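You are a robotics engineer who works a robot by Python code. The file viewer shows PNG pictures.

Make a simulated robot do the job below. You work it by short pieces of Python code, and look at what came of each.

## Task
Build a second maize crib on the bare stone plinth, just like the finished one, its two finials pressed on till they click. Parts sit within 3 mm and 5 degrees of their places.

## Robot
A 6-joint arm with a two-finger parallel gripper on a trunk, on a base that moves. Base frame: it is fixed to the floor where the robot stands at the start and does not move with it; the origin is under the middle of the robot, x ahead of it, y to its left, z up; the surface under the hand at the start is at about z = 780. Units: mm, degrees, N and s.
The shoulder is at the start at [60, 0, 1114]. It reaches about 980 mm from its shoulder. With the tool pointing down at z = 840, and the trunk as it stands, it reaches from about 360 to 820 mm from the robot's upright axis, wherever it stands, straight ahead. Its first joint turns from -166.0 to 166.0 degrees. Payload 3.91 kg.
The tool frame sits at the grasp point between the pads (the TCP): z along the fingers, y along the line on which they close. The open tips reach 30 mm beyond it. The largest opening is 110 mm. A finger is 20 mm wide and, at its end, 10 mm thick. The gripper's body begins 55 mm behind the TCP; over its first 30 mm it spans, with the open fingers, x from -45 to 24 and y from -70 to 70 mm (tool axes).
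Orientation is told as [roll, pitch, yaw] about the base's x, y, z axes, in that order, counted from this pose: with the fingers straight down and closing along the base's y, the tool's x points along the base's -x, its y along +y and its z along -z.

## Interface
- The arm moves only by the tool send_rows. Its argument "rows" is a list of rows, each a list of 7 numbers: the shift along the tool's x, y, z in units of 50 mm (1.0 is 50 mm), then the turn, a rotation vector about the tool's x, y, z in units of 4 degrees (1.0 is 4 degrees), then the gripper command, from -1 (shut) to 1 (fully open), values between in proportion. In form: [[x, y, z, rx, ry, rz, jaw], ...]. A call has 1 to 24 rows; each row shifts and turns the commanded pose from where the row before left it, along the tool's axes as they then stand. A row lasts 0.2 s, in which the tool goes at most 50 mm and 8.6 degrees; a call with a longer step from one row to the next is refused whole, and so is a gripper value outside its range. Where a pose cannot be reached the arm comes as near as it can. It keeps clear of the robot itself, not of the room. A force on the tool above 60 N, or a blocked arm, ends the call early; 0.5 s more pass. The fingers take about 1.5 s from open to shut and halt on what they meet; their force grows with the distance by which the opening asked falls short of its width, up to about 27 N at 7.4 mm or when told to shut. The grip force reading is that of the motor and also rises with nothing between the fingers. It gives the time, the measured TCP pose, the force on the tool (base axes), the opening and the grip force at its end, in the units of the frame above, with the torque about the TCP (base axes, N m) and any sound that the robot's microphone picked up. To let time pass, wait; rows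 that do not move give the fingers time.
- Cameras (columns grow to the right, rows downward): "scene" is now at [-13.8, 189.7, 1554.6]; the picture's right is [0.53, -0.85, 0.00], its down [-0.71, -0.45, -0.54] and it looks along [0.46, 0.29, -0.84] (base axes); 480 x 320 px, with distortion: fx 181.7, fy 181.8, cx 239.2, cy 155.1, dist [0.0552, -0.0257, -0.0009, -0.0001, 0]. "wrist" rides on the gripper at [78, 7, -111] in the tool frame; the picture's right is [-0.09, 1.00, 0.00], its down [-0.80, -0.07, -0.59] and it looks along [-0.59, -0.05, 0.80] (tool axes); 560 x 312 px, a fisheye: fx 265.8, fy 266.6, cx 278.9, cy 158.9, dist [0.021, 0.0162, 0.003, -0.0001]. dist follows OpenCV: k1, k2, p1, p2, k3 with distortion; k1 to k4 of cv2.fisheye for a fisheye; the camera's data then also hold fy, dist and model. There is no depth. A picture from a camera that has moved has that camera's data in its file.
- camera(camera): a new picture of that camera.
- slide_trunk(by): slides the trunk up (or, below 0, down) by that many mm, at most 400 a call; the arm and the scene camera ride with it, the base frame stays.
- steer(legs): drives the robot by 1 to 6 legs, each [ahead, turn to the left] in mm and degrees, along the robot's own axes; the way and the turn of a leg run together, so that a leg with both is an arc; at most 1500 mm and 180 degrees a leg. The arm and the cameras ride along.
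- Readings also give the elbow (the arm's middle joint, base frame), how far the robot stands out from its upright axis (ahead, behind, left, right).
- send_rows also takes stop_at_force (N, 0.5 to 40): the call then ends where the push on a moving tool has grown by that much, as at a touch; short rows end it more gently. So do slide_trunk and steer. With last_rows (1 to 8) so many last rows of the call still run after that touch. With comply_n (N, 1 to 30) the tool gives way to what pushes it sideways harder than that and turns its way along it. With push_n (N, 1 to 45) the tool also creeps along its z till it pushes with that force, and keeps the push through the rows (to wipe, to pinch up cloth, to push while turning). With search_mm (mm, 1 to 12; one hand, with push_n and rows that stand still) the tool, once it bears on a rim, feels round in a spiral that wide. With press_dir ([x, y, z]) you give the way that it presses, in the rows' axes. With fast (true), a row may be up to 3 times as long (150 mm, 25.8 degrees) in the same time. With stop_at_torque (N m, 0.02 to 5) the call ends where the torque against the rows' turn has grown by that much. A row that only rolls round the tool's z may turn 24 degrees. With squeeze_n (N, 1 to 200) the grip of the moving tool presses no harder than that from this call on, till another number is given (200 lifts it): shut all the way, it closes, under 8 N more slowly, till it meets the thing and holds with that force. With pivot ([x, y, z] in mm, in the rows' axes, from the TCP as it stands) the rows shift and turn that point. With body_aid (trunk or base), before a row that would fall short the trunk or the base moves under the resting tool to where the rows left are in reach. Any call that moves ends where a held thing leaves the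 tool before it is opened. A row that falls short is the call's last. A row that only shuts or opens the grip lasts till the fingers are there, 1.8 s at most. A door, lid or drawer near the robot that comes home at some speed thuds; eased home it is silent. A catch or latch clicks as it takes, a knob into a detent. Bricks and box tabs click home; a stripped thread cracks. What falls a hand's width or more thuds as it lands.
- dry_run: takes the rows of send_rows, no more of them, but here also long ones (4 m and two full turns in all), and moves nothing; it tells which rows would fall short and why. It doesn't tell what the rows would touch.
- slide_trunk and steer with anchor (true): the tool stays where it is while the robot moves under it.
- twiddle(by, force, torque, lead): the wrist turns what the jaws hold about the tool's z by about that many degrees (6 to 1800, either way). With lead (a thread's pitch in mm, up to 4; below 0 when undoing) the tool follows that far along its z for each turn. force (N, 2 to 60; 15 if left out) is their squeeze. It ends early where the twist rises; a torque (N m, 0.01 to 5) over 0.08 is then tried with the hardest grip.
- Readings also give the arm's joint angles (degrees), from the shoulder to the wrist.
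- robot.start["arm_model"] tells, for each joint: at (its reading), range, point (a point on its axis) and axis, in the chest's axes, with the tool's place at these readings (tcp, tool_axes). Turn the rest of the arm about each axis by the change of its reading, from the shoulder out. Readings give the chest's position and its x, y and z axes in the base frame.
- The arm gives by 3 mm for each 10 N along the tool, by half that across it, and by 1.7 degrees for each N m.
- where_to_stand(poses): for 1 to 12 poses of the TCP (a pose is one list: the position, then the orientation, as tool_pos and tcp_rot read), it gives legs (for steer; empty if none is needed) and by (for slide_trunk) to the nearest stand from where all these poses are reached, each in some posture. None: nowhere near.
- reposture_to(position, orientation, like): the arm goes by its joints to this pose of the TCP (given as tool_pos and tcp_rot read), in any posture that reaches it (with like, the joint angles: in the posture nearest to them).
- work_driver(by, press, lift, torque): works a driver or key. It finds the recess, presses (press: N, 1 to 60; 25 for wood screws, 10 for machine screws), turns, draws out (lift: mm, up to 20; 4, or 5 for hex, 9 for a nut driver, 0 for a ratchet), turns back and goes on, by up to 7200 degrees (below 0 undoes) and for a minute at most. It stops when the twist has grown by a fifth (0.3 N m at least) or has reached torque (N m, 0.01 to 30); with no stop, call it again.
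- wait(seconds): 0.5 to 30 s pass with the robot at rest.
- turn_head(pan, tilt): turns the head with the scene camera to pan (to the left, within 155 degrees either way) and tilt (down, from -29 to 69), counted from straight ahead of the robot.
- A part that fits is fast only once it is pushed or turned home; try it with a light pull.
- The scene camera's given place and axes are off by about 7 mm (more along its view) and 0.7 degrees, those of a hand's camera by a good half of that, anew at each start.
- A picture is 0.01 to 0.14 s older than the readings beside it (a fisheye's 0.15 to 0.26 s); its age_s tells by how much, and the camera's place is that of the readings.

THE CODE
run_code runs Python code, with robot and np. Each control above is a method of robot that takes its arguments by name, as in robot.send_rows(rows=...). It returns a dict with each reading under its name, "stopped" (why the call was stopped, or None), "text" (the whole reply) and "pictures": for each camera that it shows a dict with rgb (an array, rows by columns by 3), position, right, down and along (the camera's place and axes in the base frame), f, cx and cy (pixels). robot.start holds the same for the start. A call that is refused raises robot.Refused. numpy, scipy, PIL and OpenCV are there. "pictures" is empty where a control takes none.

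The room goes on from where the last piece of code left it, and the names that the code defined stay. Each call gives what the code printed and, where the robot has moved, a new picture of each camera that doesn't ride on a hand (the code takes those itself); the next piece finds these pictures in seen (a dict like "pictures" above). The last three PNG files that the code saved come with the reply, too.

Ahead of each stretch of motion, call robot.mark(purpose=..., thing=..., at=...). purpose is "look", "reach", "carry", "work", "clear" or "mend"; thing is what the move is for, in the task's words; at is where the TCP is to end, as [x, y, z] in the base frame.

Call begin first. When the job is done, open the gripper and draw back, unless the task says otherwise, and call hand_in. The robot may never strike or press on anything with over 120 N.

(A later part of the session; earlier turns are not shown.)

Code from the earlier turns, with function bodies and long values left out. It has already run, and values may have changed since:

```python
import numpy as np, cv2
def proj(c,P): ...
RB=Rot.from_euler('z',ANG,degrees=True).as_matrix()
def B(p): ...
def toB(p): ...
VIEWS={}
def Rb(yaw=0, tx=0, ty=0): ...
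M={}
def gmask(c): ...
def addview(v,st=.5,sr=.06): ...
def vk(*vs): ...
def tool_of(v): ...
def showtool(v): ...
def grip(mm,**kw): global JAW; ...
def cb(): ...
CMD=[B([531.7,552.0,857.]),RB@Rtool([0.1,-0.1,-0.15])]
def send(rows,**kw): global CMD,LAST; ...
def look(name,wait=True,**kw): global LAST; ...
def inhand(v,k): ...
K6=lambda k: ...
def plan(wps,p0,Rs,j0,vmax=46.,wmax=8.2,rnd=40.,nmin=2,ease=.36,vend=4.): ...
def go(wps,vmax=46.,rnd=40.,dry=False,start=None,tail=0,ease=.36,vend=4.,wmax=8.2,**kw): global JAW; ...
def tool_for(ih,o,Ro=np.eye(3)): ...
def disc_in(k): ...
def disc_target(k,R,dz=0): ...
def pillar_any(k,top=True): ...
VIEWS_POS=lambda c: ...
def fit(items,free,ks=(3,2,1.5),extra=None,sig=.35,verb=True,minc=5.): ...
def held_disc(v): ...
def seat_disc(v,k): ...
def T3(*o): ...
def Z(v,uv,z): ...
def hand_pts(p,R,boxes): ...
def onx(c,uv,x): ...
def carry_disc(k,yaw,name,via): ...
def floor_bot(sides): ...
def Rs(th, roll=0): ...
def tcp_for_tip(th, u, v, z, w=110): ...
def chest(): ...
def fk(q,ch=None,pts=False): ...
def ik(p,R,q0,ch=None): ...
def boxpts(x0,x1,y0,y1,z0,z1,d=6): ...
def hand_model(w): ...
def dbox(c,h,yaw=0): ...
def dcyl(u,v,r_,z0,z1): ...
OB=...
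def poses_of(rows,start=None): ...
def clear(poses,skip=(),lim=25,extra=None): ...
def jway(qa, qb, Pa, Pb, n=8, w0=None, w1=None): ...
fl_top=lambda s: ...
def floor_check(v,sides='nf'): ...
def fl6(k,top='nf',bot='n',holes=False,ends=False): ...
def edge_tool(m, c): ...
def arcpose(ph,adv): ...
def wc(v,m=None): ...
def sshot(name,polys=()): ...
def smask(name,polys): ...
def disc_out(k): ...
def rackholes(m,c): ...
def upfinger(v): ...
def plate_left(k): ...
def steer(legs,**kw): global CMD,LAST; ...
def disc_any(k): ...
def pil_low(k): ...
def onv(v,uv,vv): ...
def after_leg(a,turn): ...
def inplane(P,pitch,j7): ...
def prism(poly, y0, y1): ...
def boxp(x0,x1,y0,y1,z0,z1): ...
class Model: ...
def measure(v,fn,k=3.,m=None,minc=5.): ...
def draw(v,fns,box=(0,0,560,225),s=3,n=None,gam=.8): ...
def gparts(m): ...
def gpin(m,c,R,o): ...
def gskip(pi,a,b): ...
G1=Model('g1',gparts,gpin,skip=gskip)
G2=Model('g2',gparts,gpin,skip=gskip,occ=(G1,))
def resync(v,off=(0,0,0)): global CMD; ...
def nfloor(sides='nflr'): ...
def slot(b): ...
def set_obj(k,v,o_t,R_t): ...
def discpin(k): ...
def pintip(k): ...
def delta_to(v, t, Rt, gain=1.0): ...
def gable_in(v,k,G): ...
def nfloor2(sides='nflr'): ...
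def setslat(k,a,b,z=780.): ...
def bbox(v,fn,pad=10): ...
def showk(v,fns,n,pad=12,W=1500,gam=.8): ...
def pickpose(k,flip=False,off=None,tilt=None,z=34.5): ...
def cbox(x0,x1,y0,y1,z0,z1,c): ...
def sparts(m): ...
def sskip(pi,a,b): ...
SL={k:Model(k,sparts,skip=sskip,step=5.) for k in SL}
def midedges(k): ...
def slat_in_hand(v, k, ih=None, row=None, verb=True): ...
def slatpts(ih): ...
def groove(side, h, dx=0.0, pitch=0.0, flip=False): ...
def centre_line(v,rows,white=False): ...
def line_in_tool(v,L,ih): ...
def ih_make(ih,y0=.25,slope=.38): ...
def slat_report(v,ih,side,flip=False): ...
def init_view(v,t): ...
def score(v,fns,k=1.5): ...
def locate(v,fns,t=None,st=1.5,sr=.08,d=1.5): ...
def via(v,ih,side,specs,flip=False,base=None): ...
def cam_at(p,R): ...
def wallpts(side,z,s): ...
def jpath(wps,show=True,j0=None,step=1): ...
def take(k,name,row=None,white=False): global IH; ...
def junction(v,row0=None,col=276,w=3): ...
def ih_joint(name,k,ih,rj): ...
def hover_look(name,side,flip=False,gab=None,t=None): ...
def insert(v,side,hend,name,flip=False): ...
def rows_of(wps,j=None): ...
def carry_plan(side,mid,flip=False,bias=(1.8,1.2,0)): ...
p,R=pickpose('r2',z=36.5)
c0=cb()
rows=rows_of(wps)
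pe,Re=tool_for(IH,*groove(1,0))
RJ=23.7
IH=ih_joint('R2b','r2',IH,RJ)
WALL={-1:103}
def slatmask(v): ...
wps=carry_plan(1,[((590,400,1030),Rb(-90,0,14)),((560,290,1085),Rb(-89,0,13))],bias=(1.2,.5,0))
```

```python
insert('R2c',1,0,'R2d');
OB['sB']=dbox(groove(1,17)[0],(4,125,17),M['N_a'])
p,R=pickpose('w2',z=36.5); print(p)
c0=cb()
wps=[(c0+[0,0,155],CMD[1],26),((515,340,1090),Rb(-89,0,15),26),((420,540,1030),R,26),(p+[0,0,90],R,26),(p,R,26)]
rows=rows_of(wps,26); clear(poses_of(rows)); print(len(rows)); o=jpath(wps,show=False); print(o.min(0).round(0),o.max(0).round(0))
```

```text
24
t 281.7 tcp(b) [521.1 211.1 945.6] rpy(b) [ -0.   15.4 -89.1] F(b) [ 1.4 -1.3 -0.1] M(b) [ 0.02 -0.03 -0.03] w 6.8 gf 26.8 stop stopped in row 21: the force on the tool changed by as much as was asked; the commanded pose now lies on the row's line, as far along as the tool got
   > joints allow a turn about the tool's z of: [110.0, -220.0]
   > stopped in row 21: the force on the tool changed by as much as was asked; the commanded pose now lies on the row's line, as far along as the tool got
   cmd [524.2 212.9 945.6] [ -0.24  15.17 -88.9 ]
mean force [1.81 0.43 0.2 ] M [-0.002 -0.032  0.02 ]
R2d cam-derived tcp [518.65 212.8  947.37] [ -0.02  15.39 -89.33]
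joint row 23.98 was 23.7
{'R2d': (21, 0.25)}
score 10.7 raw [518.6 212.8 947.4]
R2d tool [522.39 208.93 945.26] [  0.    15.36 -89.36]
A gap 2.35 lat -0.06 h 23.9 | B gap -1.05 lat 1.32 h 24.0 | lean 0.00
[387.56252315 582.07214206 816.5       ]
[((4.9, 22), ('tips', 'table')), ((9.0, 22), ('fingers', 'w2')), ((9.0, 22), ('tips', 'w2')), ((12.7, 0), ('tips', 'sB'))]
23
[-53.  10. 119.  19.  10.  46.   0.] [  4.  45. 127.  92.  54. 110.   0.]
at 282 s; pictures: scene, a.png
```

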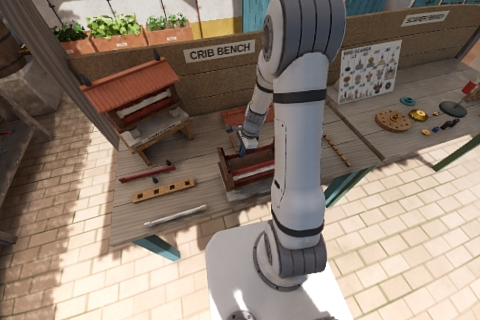

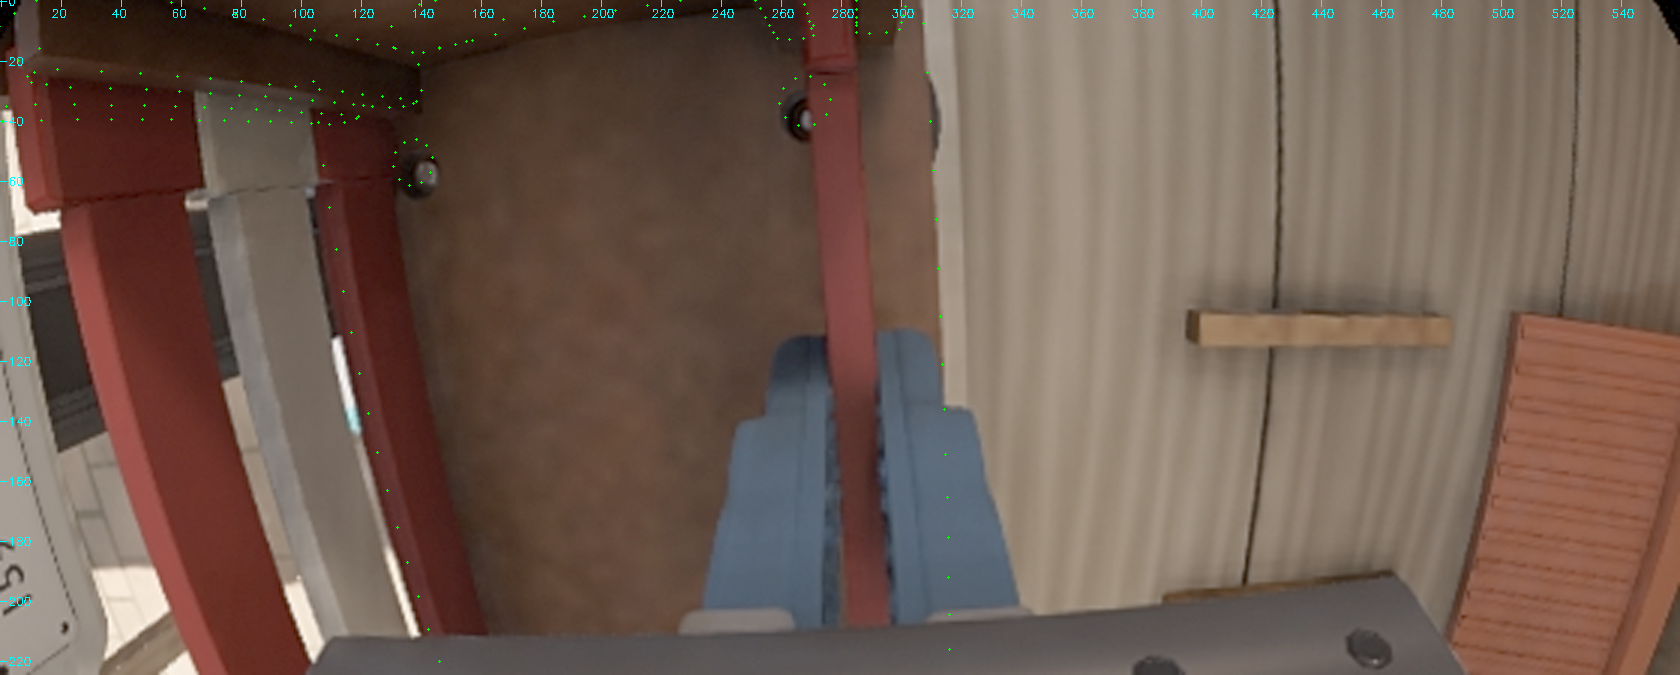

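```python
def locate(v,fns,t=None,st=1.5,sr=.08,d=1.5):
    addview(v,st,sr); raw=toB(tool_of(v)[0]); best=None; t=raw if t is None else np.array(t)
    # coarse grid on the edge score, then refine the best few
    cand=[]
    for du in np.arange(-3,3.1,1.):
        for dv in np.arange(-4,4.1,1.):
            for k in vk(v): M[k]=0.
            s=t+[du,dv,0]; init_view(v,s); cand.append((qscore(v,fns),s))
    cand.sort(key=lambda a:-a[0])
    for _,s in cand[:4]:
        for k in vk(v): M[k]=0.
        init_view(v,s); fit([(v,f) for f in fns],vk(v),ks=(2,1.5),verb=False); sc=score(v,fns)
        if best is None or sc>best[0]: best=(sc,[M[k] for k in vk(v)])
    M.update(zip(vk(v),best[1])); fit([(v,f) for f in fns],vk(v),ks=(1.5,)); print('score',round(best[0],1),'raw',raw.round(1)); showtool(v)
_GC={}
def qscore(v,fns):
    if v not in _GC:
        a=np.sqrt(VIEWS[v]['rgb'].astype(np.float32))*16; a=cv2.GaussianBlur(a,(0,0),1.)
        _GC[v]=(cv2.Sobel(a,cv2.CV_32F,1,0)/8,cv2.Sobel(a,cv2.CV_32F,0,1)/8)
    gx,gy=_GC[v]; c=wc(v); s=0
    for fn in fns:
        P,T=fn(M,c)
        if hasattr(fn,'visible'):
            key=(v,id(fn))
            if key not in _GC: _GC[key]=fn.visible(c)
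            P,T=P[_GC[key]],T[_GC[key]]
        uv=proj(c,P@RB.T); t=proj(c,(P+.3*T)@RB.T)-uv; t/=np.linalg.norm(t,axis=1,keepdims=True)+1e-12
        ok=(uv[:,0]>1)&(uv[:,0]<558)&(uv[:,1]>1)&(uv[:,1]<310); uv,t=uv[ok],t[ok]; i=uv.round().astype(int); ok=~VIEWS[v]['mask'][i[:,1],i[:,0]]; i,t=i[ok],t[ok]
        g=np.linalg.norm(-gx[i[:,1],i[:,0]]*t[:,1:2]+gy[i[:,1],i[:,0]]*t[:,0:1],axis=1); s+=np.minimum(g,12).sum()
    return s
locate('R2d',[nfloor(),G1],(522,211.5,946)); slat_report('R2d',IH,1)
draw('R2d',[nfloor(),G1],(0,0,330,130),5,'a.png',.5);
```

```text
{'R2d': (22, 0.29)}
score 10.8 raw [518.6 212.8 947.4]
R2d tool [522.39 208.93 945.26] [  0.    15.36 -89.36]
A gap 2.36 lat -0.06 h 23.9 | B gap -1.05 lat 1.33 h 24.0 | lean 0.00
at 282 s; pictures: a.png
```

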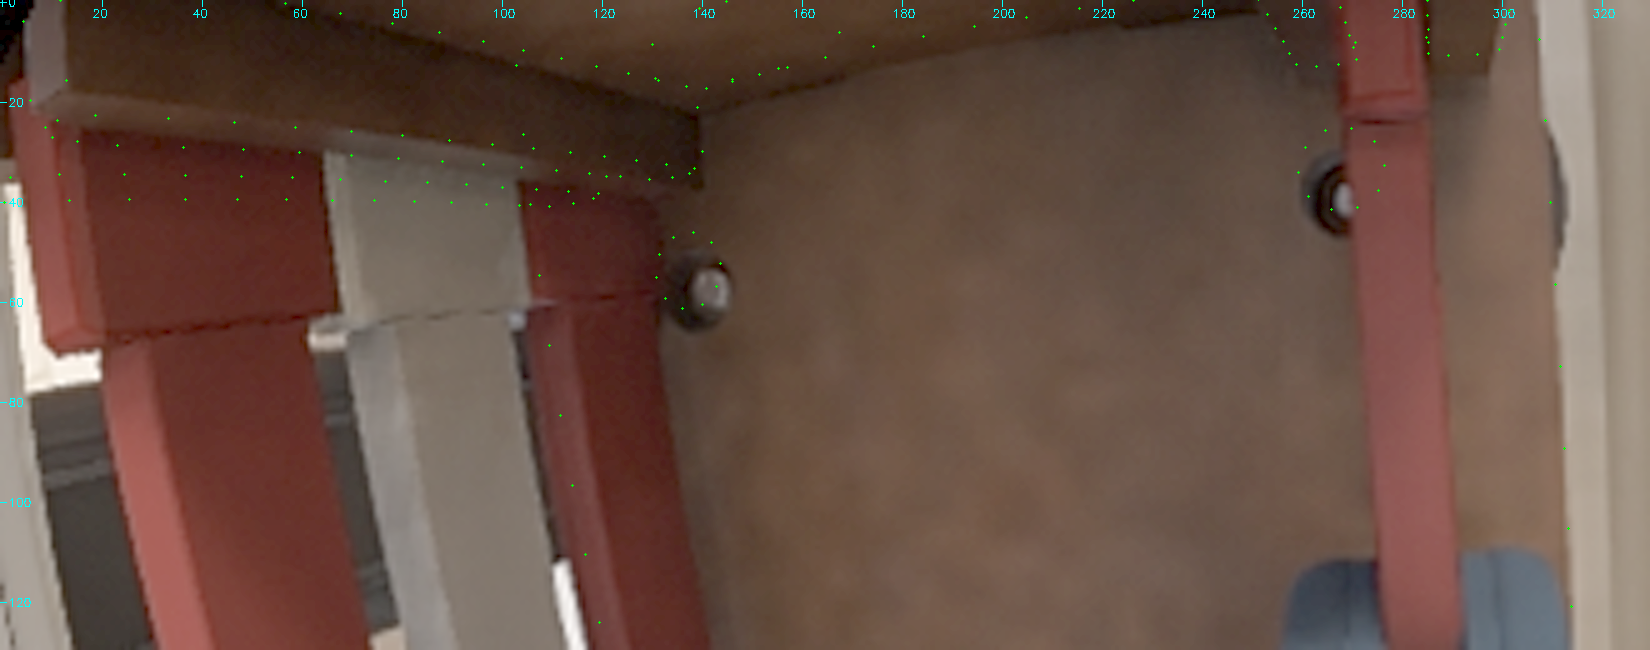

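```python
def boost(v,g=.5):
    c=VIEWS[v]
    if 'rgb0' not in c: c['rgb0']=c['rgb']
    c['rgb']=np.clip(255*1.25*(c['rgb0']/255.)**g,0,255).astype(np.uint8); _GC.pop(v,None)
_fit=fit
import functools
addview('R2d',1.5,.08); init_view('R2d',(522,211.8,946)); boost('R2d')
fit([('R2d',nfloor()),('R2d',G1)],vk('R2d'),ks=(2.5,2,1.5),minc=2.); showtool('R2d'); slat_report('R2d',IH,1)
draw('R2d',[nfloor(),G1],(0,0,330,130),5,'a.png',1);
boost('R2c'); fit([('R2c',nfloor()),('R2c',G1)],vk('R2c'),ks=(2,1.5),minc=2.); showtool('R2c'); slat_report('R2c',IH,1);
```

```text
{'R2d': (74, 0.51)}
R2d tool [522.14 211.78 946.76] [  0.08  15.46 -89.3 ]
A gap -0.56 lat 0.17 h 25.6 | B gap 1.87 lat 1.39 h 25.2 | lean 0.08
{'R2c': (117, 0.33)}
R2c tool [ 522.72  208.64 1051.75] [  0.27  13.26 -89.28]
A gap 4.06 lat -0.54 h 127.2 | B gap -2.59 lat 0.81 h 136.4 | lean 0.26
at 282 s; pictures: a.png
```

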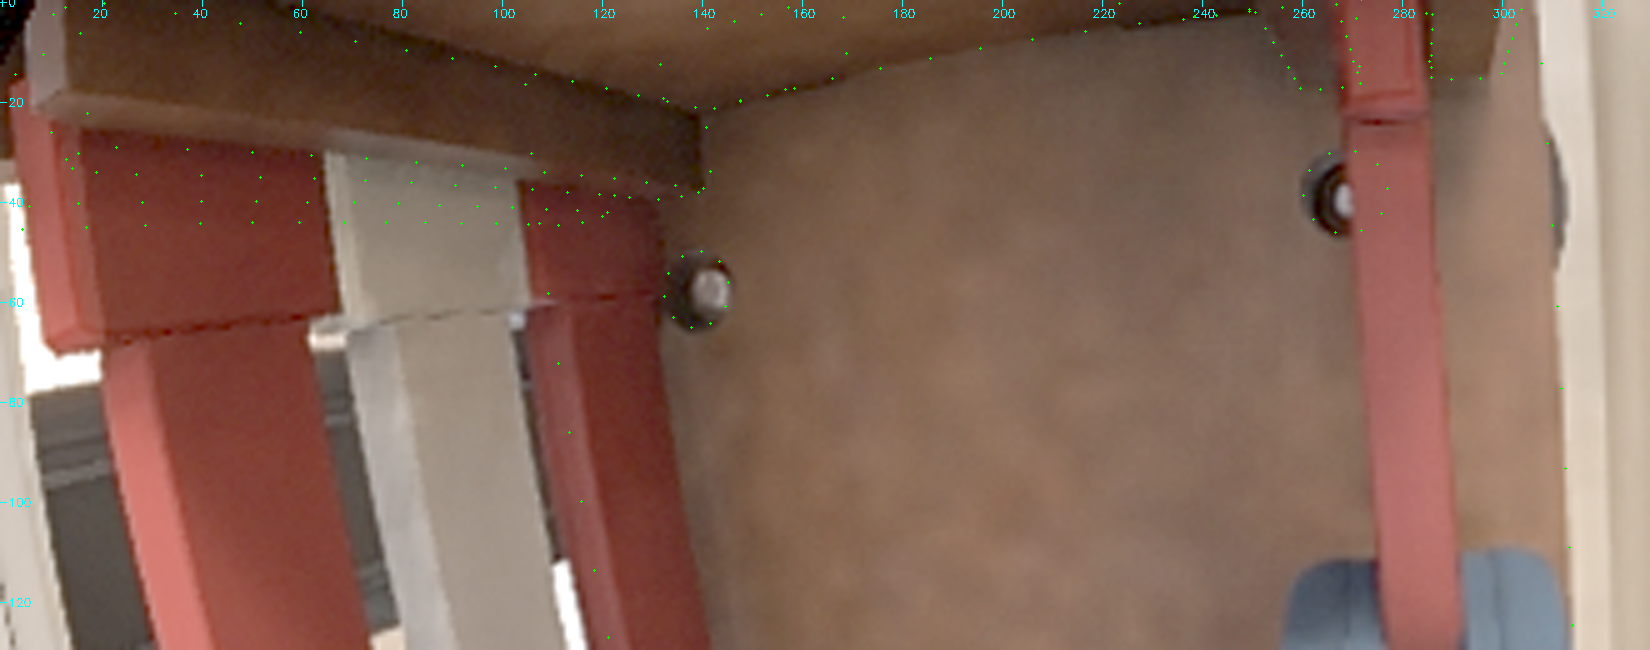

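```python
g1save={k:M[k] for k in K6('g1')}
M['g1_rx']=-1.8; M['g1_z']+=.2
fit([('R2d',nfloor()),('R2d',G1)],vk('R2d')+['g1_rx','g1_v','g1_u'],ks=(3,2,1.5),minc=2.); showtool('R2d'); slat_report('R2d',IH,1)
draw('R2d',[nfloor(),G1],(0,0,330,130),5,'a.png',1);
print(g1save)
```

```text
g1_rx=-2.91(0.10) g1_v=304.28(0.13) g1_u=465.33(0.14)
{'R2d': (86, 0.24)}
R2d tool [522.26 212.35 946.74] [ -0.01  15.4  -89.36]
A gap -1.08 lat 0.05 h 25.5 | B gap 2.39 lat 1.41 h 25.3 | lean -0.01
{'g1_u': np.float64(466.75971568233194), 'g1_v': np.float64(303.8639042265292), 'g1_z': np.float64(884.1557759649096), 'g1_rx': 0, 'g1_ry': 0, 'g1_a': np.float64(0.5750923473906758)}
at 282 s; pictures: a.png
```

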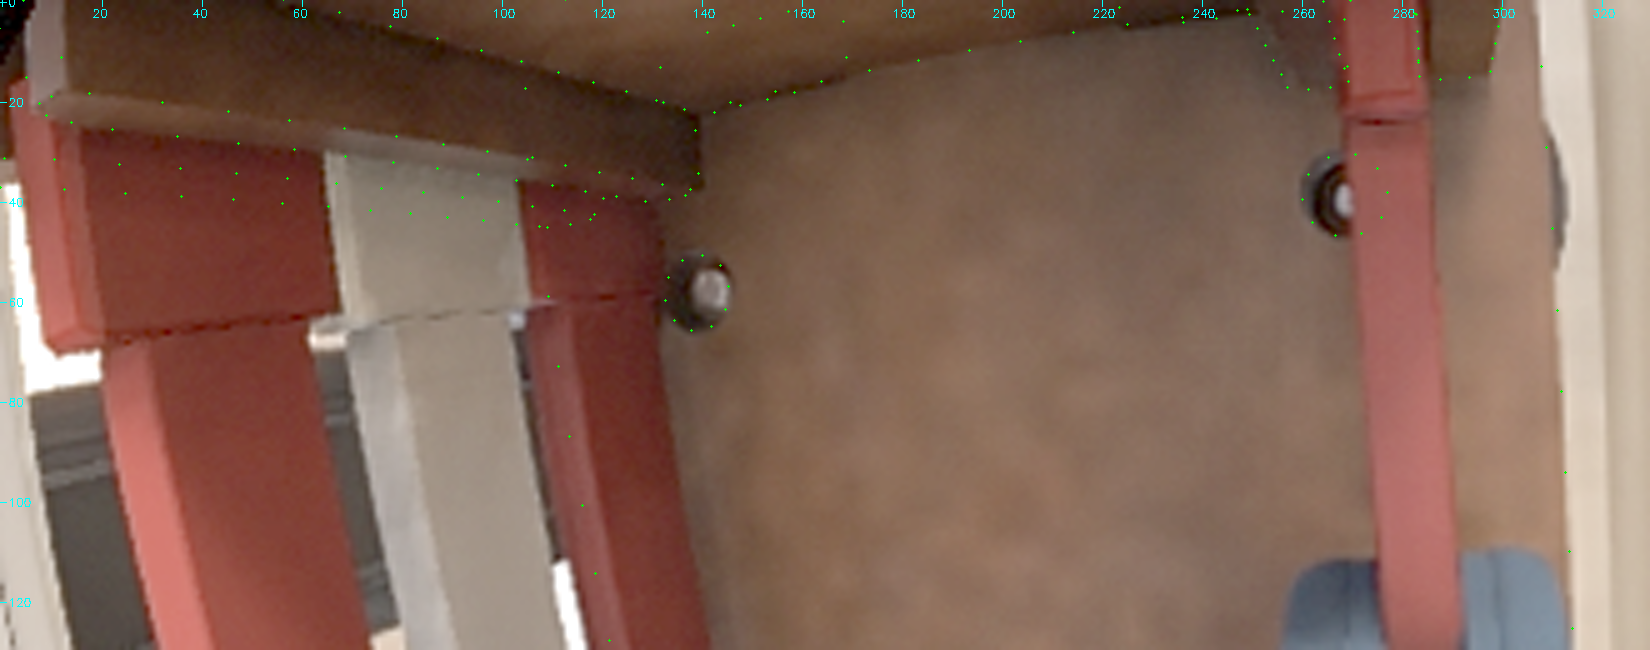

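```python
robot.mark(purpose='carry',thing='red slat',at=list(B(tool_for(IH,*groove(1,0))[0])))
W=via('R2d',IH,1,[(25,-.1,0),(-1.5,-.1,0)]); print(W[0][0]-cb())
rows,_=plan([(B(W[0][0]),W[0][1])],CMD[0],CMD[1],0,vmax=1.2,ease=1,vend=1.2)
r2_,_=plan([(B(W[1][0]),W[1][1])],B(W[0][0]),W[0][1],0,vmax=4,ease=1,vend=4)
C0=cb(); r=send(rows+r2_,stop_at_force=5.)
look('R2e',show=False); slatmask('R2e'); boost('R2e'); print(junction('R2e',RJ))
M.update(g1save); addview('R2e',1.5,.08); init_view('R2e',toB(tool_of('R2d')[0])+cb()-C0)
fit([('R2e',nfloor()),('R2e',G1)],vk('R2e'),ks=(3,2,1.5),minc=2.); showtool('R2e'); slat_report('R2e',IH,1)
draw('R2e',[nfloor(),G1],(0,0,330,160),5,'a.png',1);
```

```text
[ 0.53663391 -1.81317017 -0.41142335]
t 284.8 tcp(b) [522.2 210.5 922.7] rpy(b) [  0.   15.5 -88.7] F(b) [-0.2 -0.8  0.5] M(b) [-0.06 -0.03 -0.11] w 6.8 gf 27.8 stop stopped in row 9: the force on the tool changed by as much as was asked; the commanded pose now lies on the row's line, as far along as the tool got
   > joints allow a turn about the tool's z of: [120.0, -220.0]
   > stopped in row 9: the force on the tool changed by as much as was asked; the commanded pose now lies on the row's line, as far along as the tool got
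   cmd [524.8 211.1 922.7] [ -0.24  15.14 -88.59]
mean force [1.51 0.23 2.2 ] M [ 0.051 -0.032 -0.03 ]
R2e cam-derived tcp [517.76 211.97 922.25] [ -0.13  15.44 -88.92]
24.034606205250597
{'R2e': (62, 0.3)}
R2e tool [522.69 211.09 923.8 ] [ -0.07  15.5  -88.92]
A gap 0.09 lat 0.36 h 2.7 | B gap 1.19 lat -0.26 h 2.1 | lean -0.07
at 285 s; pictures: scene, a.png
```

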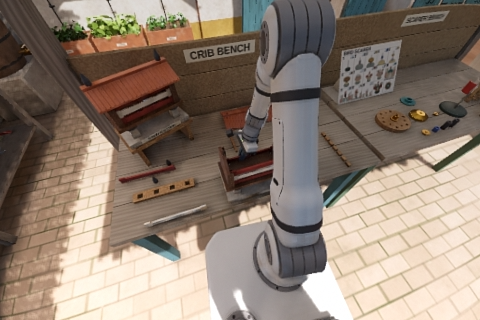

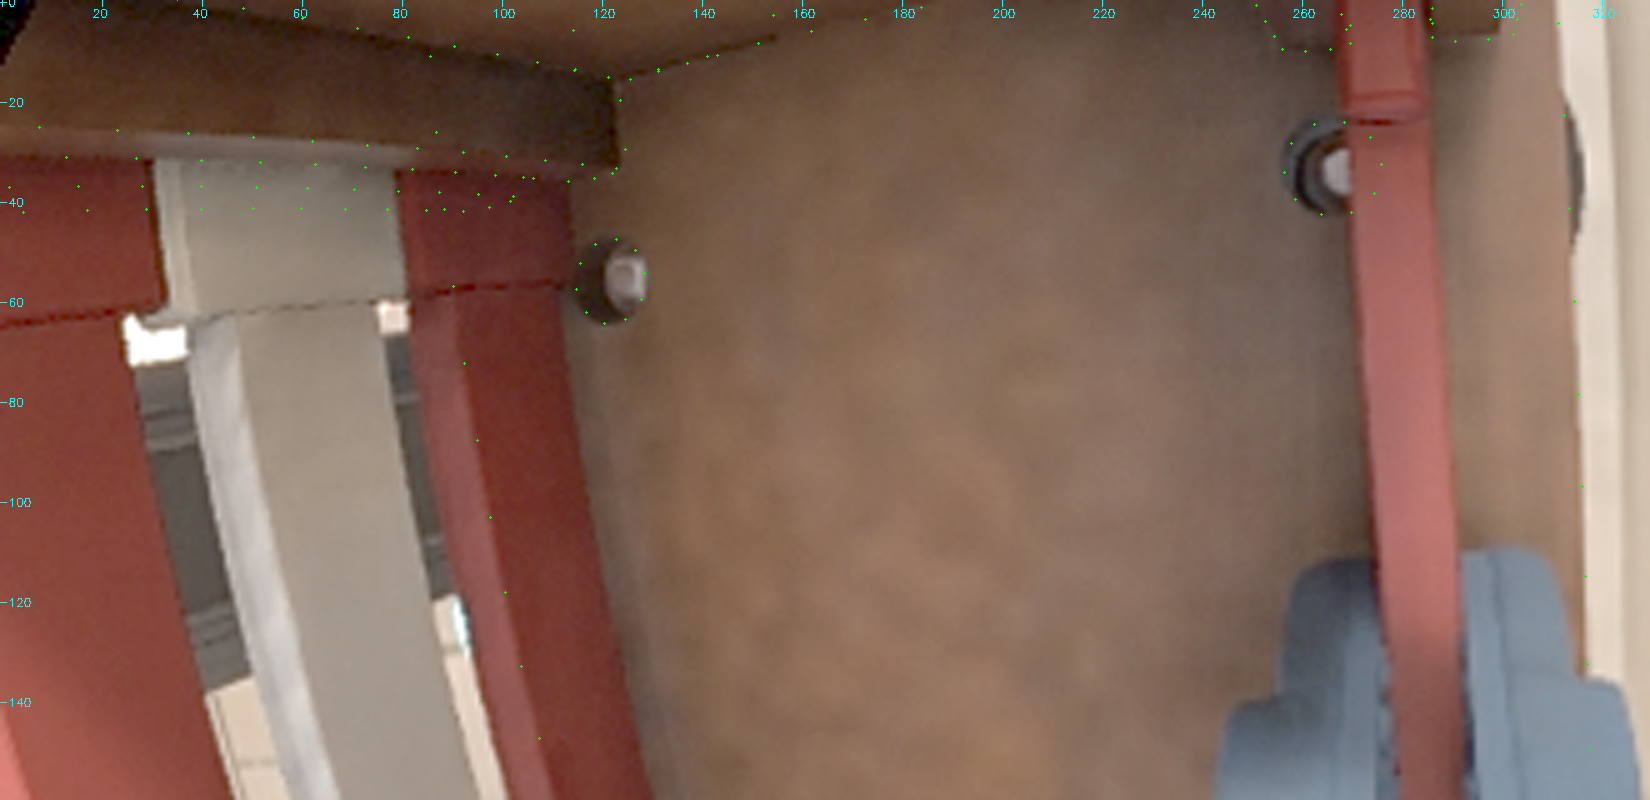

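```python
WALL[1]=34
p,R=pickpose('w2',z=36.5,off=38,tilt=11); print(p)
c0=cb()
wps=[(c0+[0,0,155],CMD[1],26),((515,340,1090),Rb(-89,0,13),26),((420,540,1030),R,26),(p+[0,0,90],R,26),(p,R,26)]
rows=rows_of(wps,26); clear(poses_of(rows)); print(len(rows)); o=jpath(wps,show=False); print(o.min(0).round(0),o.max(0).round(0))
robot.mark(purpose='clear',thing='red slat',at=list(B(c0+[0,0,155])))
grip(26)
robot.mark(purpose='reach',thing='white slat',at=list(B(p)))
go(wps)
look('W2a',show=False); draw('W2a',[SL['w2']],n='a.png');
```

```text
[387.56252315 582.07214206 816.5       ]
[((5.1, 22), ('tips', 'table')), ((7.5, 0), ('tips', 'sB')), ((9.0, 22), ('fingers', 'w2')), ((9.0, 22), ('tips', 'w2')), ((16.5, 0), ('fingers', 'sB')), ((20.8, 0), ('tips', 'floor'))]
23
[-54.  10. 120.  15.   8.  55.   0.] [  4.  45. 125.  60.  52. 119.   0.]
t 286.4 tcp(b) [521.8 210.7 922.4] rpy(b) [ -0.1  15.5 -88.7] F(b) [-0.7  0.5 -0.1] M(b) [-0.05  0.01 -0.02] w 26.1 gf 0.1 stop None
   > mean force: [0.63, 0.29, 0.52]
   > joints allow a turn about the tool's z of: [120.0, -220.0]
   cmd [524.8 211.1 922.7] [ -0.24  15.14 -88.59]
rows 23
t 291.4 tcp(b) [386.6 581.  816.1] rpy(b) [  0.   11.4 -90.2] F(b) [-1.3 -0.5  0.4] M(b) [-0.05  0.02 -0.02] w 26.1 gf 0.0 stop None
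   > joints allow a turn about the tool's z of: [100.0, -250.0]
   cmd [387.6 582.1 816.5] [  0.    11.   -89.97]
mean force [-0.5  0.1  0.1] M [-0.021 -0.024 -0.03 ]
W2a cam-derived tcp [383.53 583.2  816.31] [ -0.13  11.28 -90.23]
at 292 s; pictures: scene, a.png
```

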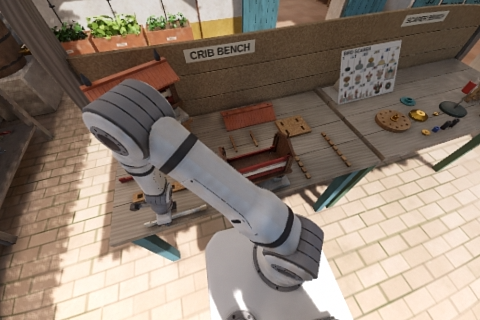

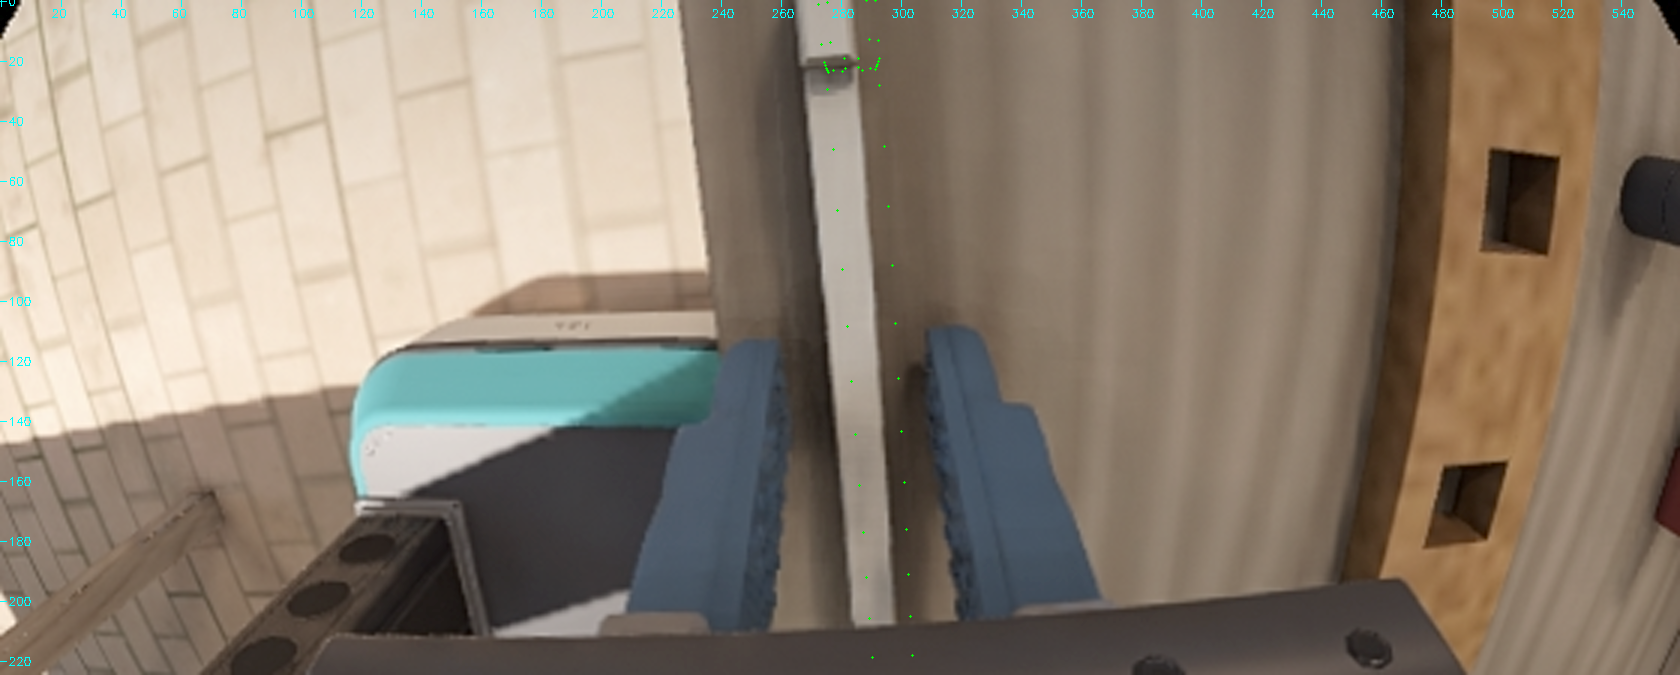

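```python
RJ=take('w2','W2b',white=True)
wps=carry_plan(1,[((440,560,1040),Rb(-90,0,10)),((515,470,1085),Rb(-89,0,9))],bias=(1.8,.8,0))
rows=rows_of(wps); clear(poses_of(rows),extra=slatpts(IH)); print(len(rows)); o=jpath(wps,show=False); print(o.min(0).round(0),o.max(0).round(0))
pe,Re=tool_for(IH,*groove(1,34)); clear([(B(pe),Re,28)])
```

```text
t 292.9 tcp(b) [386.8 581.1 816.1] rpy(b) [  0.   11.4 -90.2] F(b) [-0.4  0.1  0.1] M(b) [ 0.03 -0.03 -0.04] w 6.7 gf 26.8 stop None
   > mean force: [-0.07, -0.04, 0.12]
   > joints allow a turn about the tool's z of: [100.0, -250.0]
   cmd [387.6 582.1 816.5] [  0.    11.   -89.97]
mean force [-0.23 -0.55  0.2 ] M [ 0.005 -0.013  0.01 ]
W2b cam-derived tcp [383.7  583.35 816.21] [ -0.13  11.28 -90.22]
joint row 22.28 in hand [-44.79   0.25  28.11] [179.92 -11.28   0.39]
y at centre -0.10, slope deg 0.51 res [-0.1  -0.09 -0.02 -0.01 -0.04  0.06  0.12  0.16  0.14 -0.24 -0.18  0.21] x [90. 85. 80. 76. 71. 66. 61. 56. 53. 19. 14.  9.]
[((6.7, 20), ('held', 'g1')), ((13.5, 0), ('held', 'table')), ((15.3, 20), ('held', 'g2')), ((18.9, 0), ('tips', 'table')), ((21.0, 20), ('held', 'g1postF'))]
21
[-54.  12. 114.  11.   9.  74.   0.] [  1.  43. 124.  52.  49. 122.   0.]
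[((10.7, 0), ('tips', 'sB'))]
at 293 s; pictures: scene, b.png
```

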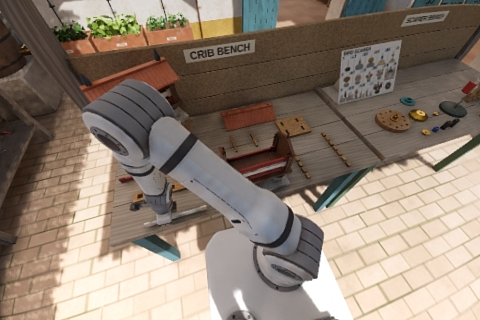

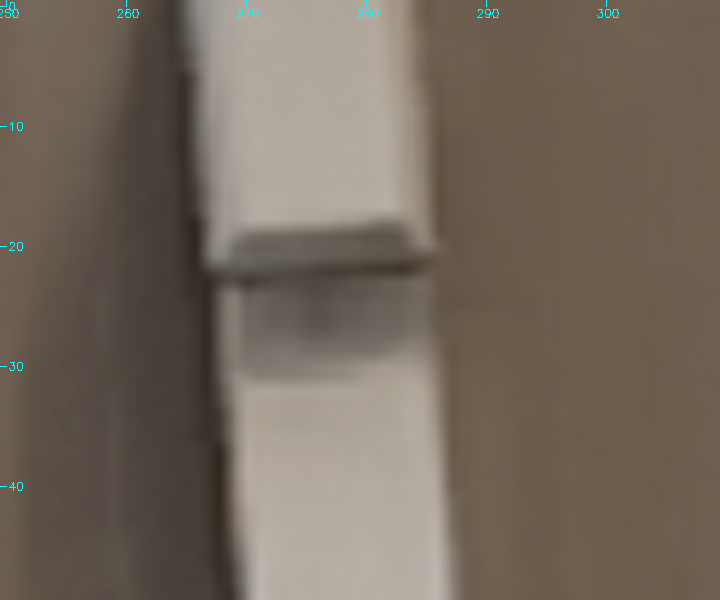

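```python
ih_make.__defaults__=(.1,.33)
RJ=22.1; IH=ih_joint('W2b','w2',IH,RJ)
def hover_look(name,side,flip=False,gab=None,t=None):
    look(name,show=False); slatmask(name); gab=gab or (G2 if flip else G1); rj=junction(name,RJ); boost(name)
    locate(name,[nfloor(),gab],cb() if t is None else t); fit([(name,nfloor()),(name,gab)],vk(name),ks=(1.5,),minc=2.); o=slat_report(name,IH,side,flip)
    print('joint row',round(rj,2),'was',round(RJ,2),'cmd-actual',(cb()-toB(tool_of(name)[0])).round(2))
    draw(name,[nfloor(),gab],(0,0,560,225),3,'a.png',1)
    b=(250,0,460,50) if (side<0)!=flip else (100,0,310,50)
    draw(name,[nfloor(),gab],b,8,'b.png',1); return o
robot.mark(purpose='carry',thing='white slat',at=list(B(tool_for(IH,*groove(1,34))[0])))
wps=carry_plan(1,[((440,560,1040),Rb(-90,0,10)),((515,470,1085),Rb(-89,0,9))],bias=(1.8,.6,0))
go(wps)
hover_look('W2c',1,t=cb()-[1.8,1.,0]);
```

```text
joint row 22.10 in hand [-44.71   0.1   28.14]
rows 21
t 297.9 tcp(b) [ 520.1  210.7 1050.7] rpy(b) [  0.1   9.2 -89. ] F(b) [-0.7  0.5  0.2] M(b) [ 0.01  0.01 -0.02] w 6.7 gf 27.5 stop None
   > joints allow a turn about the tool's z of: [100.0, -240.0]
   cmd [ 524.8  211.8 1049.9] [ -0.01   8.98 -89.1 ]
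mean force [-0.29  0.34 -0.7 ] M [-0.039 -0.016  0.01 ]
W2c cam-derived tcp [ 518.73  211.16 1050.12] [  0.09   9.05 -89.1 ]
{'W2c': (90, 0.28)}
score 57.7 raw [ 518.7  211.2 1050.1]
W2c tool [ 521.75  210.93 1049.59] [  0.17   9.08 -89.25]
{'W2c': (95, 0.27)}
A gap 2.35 lat 0.83 h 125.8 | B gap -0.88 lat 1.65 h 135.4 | lean 0.18
joint row 22.19 was 22.1 cmd-actual [3.03 0.89 0.36]
at 298 s; pictures: scene, a.png, b.png
```

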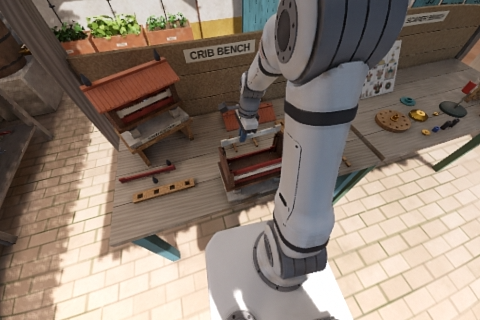

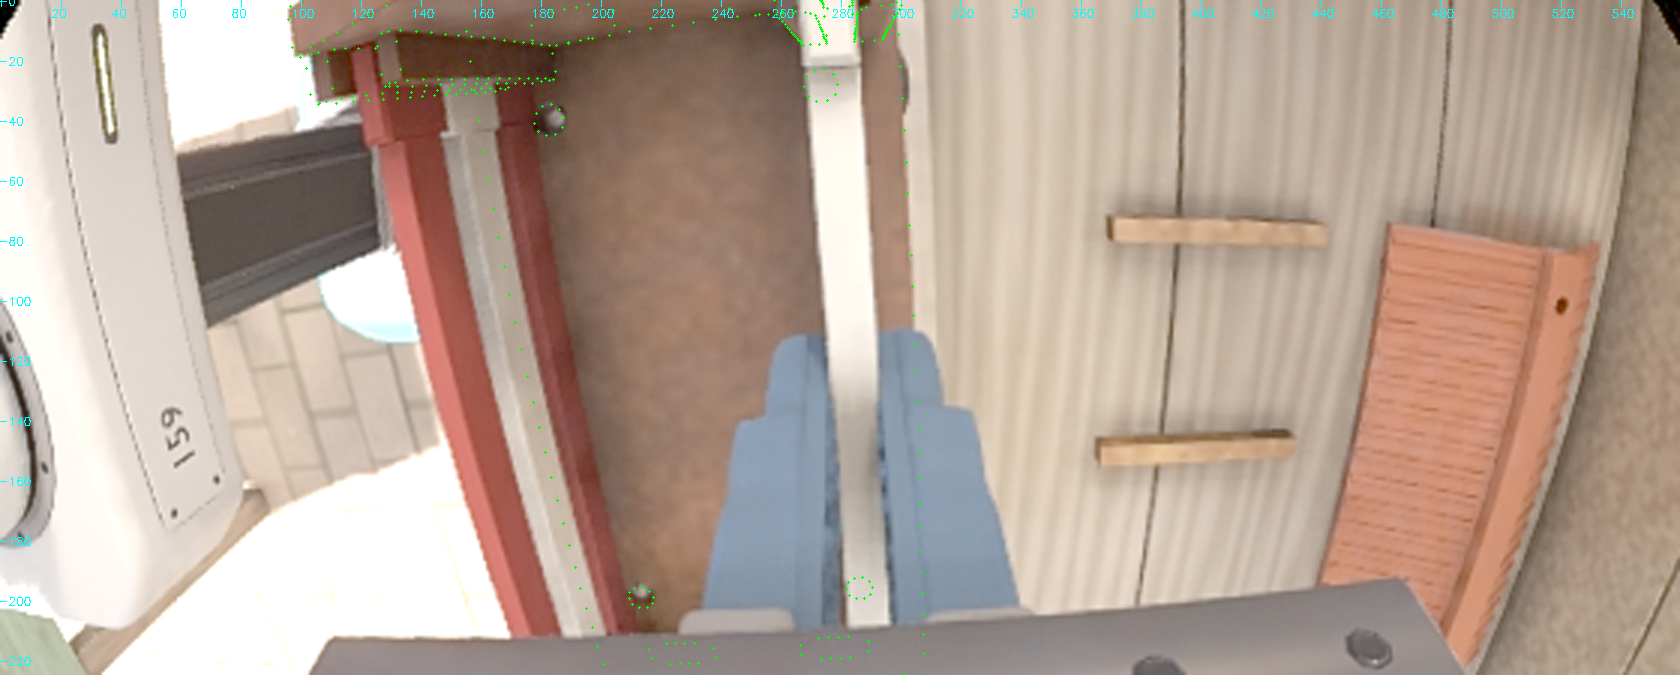

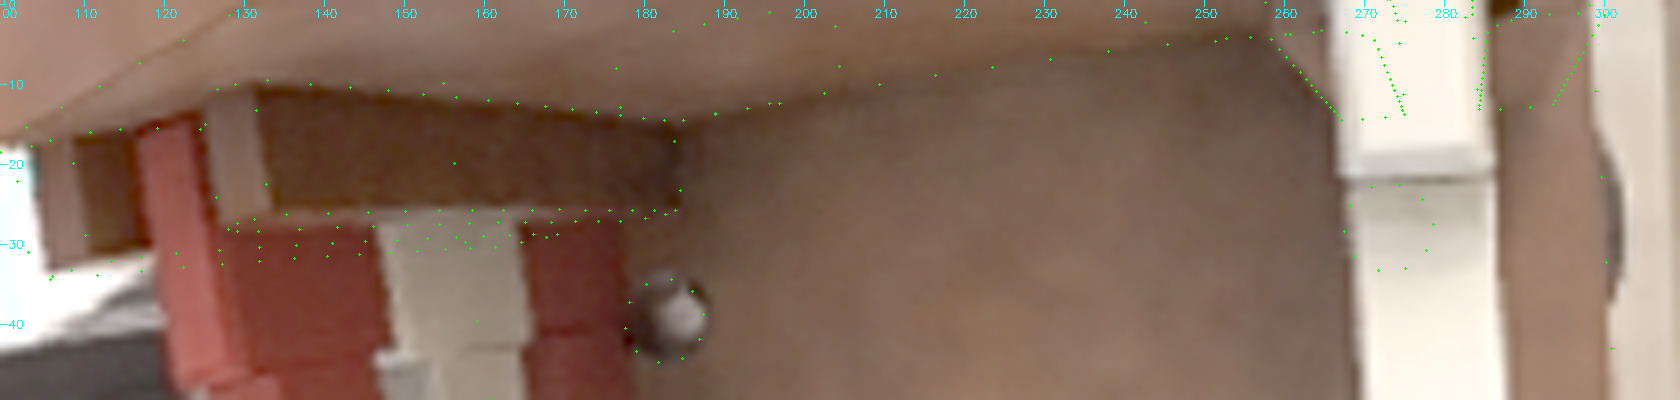

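```python
def insert(v,side,hend,name,flip=False,ddx=0.):
    C0=cb()
    W=via(v,IH,side,[(h,dx+ddx,pt) for h,dx,pt in[(129,-1.6,2.3),(120,-1.4,2.3),(118,.8,2.3),(111,.8,1.),(101,.2,0),(90,0,0),(hend-1.5,0,0)]],flip)
    rows,_=plan([(B(w[0]),)+tuple(w[1:]) for w in W[:5]],CMD[0],CMD[1],0,vmax=3.6,rnd=1.5,ease=1,vend=3.3)
    r2_,_=plan([(B(w[0]),)+tuple(w[1:]) for w in W[5:]],B(W[4][0]),W[4][1],0,vmax=max(5,(101-hend+1.5)/(23.5-len(rows))),rnd=1.5,ease=1,vend=5)
    rows=rows+r2_; print(len(rows)); r=send(rows,stop_at_force=4.)
    look(name,show=False); slatmask(name); print('joint row',round(junction(name,RJ),2),'was',round(RJ,2)); boost(name)
    gab=G2 if flip else G1
    addview(name,1.5,.08); init_view(name,toB(tool_of(v)[0])+cb()-C0)
    fit([(name,nfloor()),(name,gab)],vk(name),ks=(3,2,1.5),minc=2.); o=slat_report(name,IH,side,flip)
    draw(name,[nfloor(),gab],(0,0,560,225),3,'a.png',1); return o
insert('W2c',1,34,'W2d',ddx=-.3);
```

```text
23
t 303.8 tcp(b) [522.8 211.5 956.4] rpy(b) [  0.3  11.2 -89.1] F(b) [ 0.3 -0.9  1.7] M(b) [ 0.03 -0.   -0.03] w 6.7 gf 27.2 stop stopped in row 23: the force on the tool changed by as much as was asked; the commanded pose now lies on the row's line, as far along as the tool got
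   > joints allow a turn about the tool's z of: [110.0, -230.0]
   > stopped in row 23: the force on the tool changed by as much as was asked; the commanded pose now lies on the row's line, as far along as the tool got
   cmd [526.  211.8 956.4] [ -0.18  11.17 -88.94]
mean force [-1.09  0.24  3.4 ] M [ 0.034  0.029 -0.02 ]
W2d cam-derived tcp [519.96 213.76 956.23] [  0.16  11.32 -89.13]
joint row 22.13 was 22.1
{'W2d': (90, 0.49)}
A gap 0.29 lat -0.90 h 35.4 | B gap 1.01 lat -0.28 h 34.7 | lean 0.16
at 304 s; pictures: scene, a.png
```

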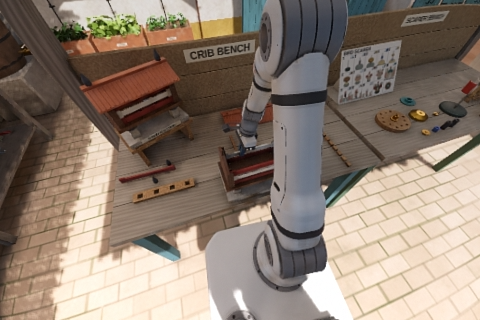

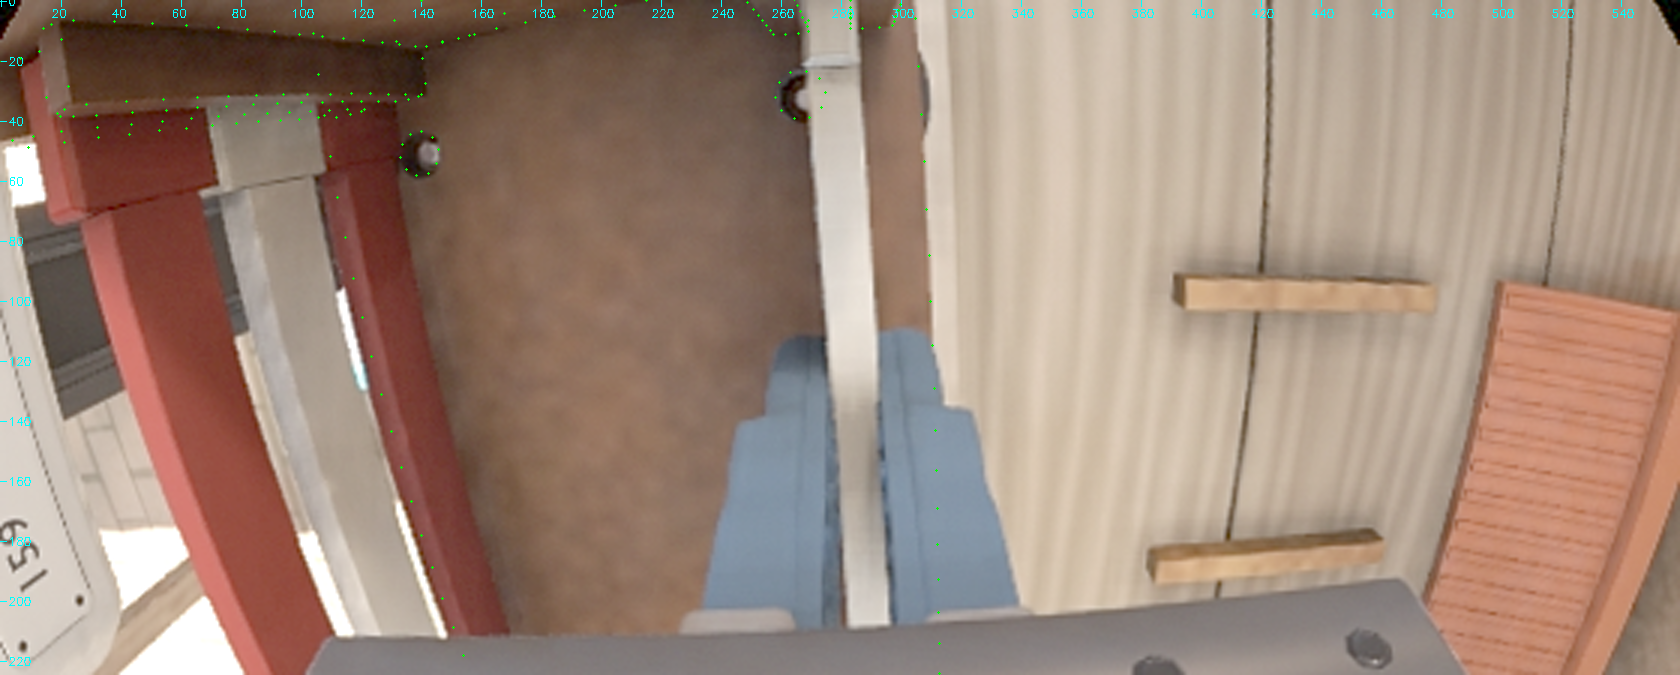

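```python
WALL[1]=68; OB['sB']=dbox(groove(1,34)[0],(4,125,34),M['N_a'])
M.update(FC_u=832.,FC_v=572.,FC_z=1036.,FC_a=24.46,FC_rx=0.,FC_ry=0.)
def fcparts(m):
    P=[boxp(-74.75,74.75,-149.3,149.3,-16,0)]
    for s in(1,-1):
        P.append(prism([(-69.25,0),(69.25,0),(69.25,109.3),(0,149),(-69.25,109.3)],s*131.6-6,s*131.6+6))
        P.append(boxp(-69.25,-60.2,min(s*113.6,s*125.6),max(s*113.6,s*125.6),0,105))
    for i in range(3): P.append(boxp(-59.6,-51.6,-100,100,i*34.3+6.5,i*34.3+27.8))
    # plinth
    P.append(boxp(-m['fcpu'],m['fcpu'],-m['fcpv'],m['fcpv'],-81.4-22.8,-81.4))
    return P
M['fcpu']=89.6; M['fcpv']=149.6
FCm=Model('FC',fcparts,step=10)
draw('L1',[FCm],(330,0,560,240),4,'a.png',.7);
c=sshot('Sm'); draw('Sm',[FCm],(70,40,210,190),7,'b.png',.8);
```

```text
at 304 s; pictures: a.png, b.png
```

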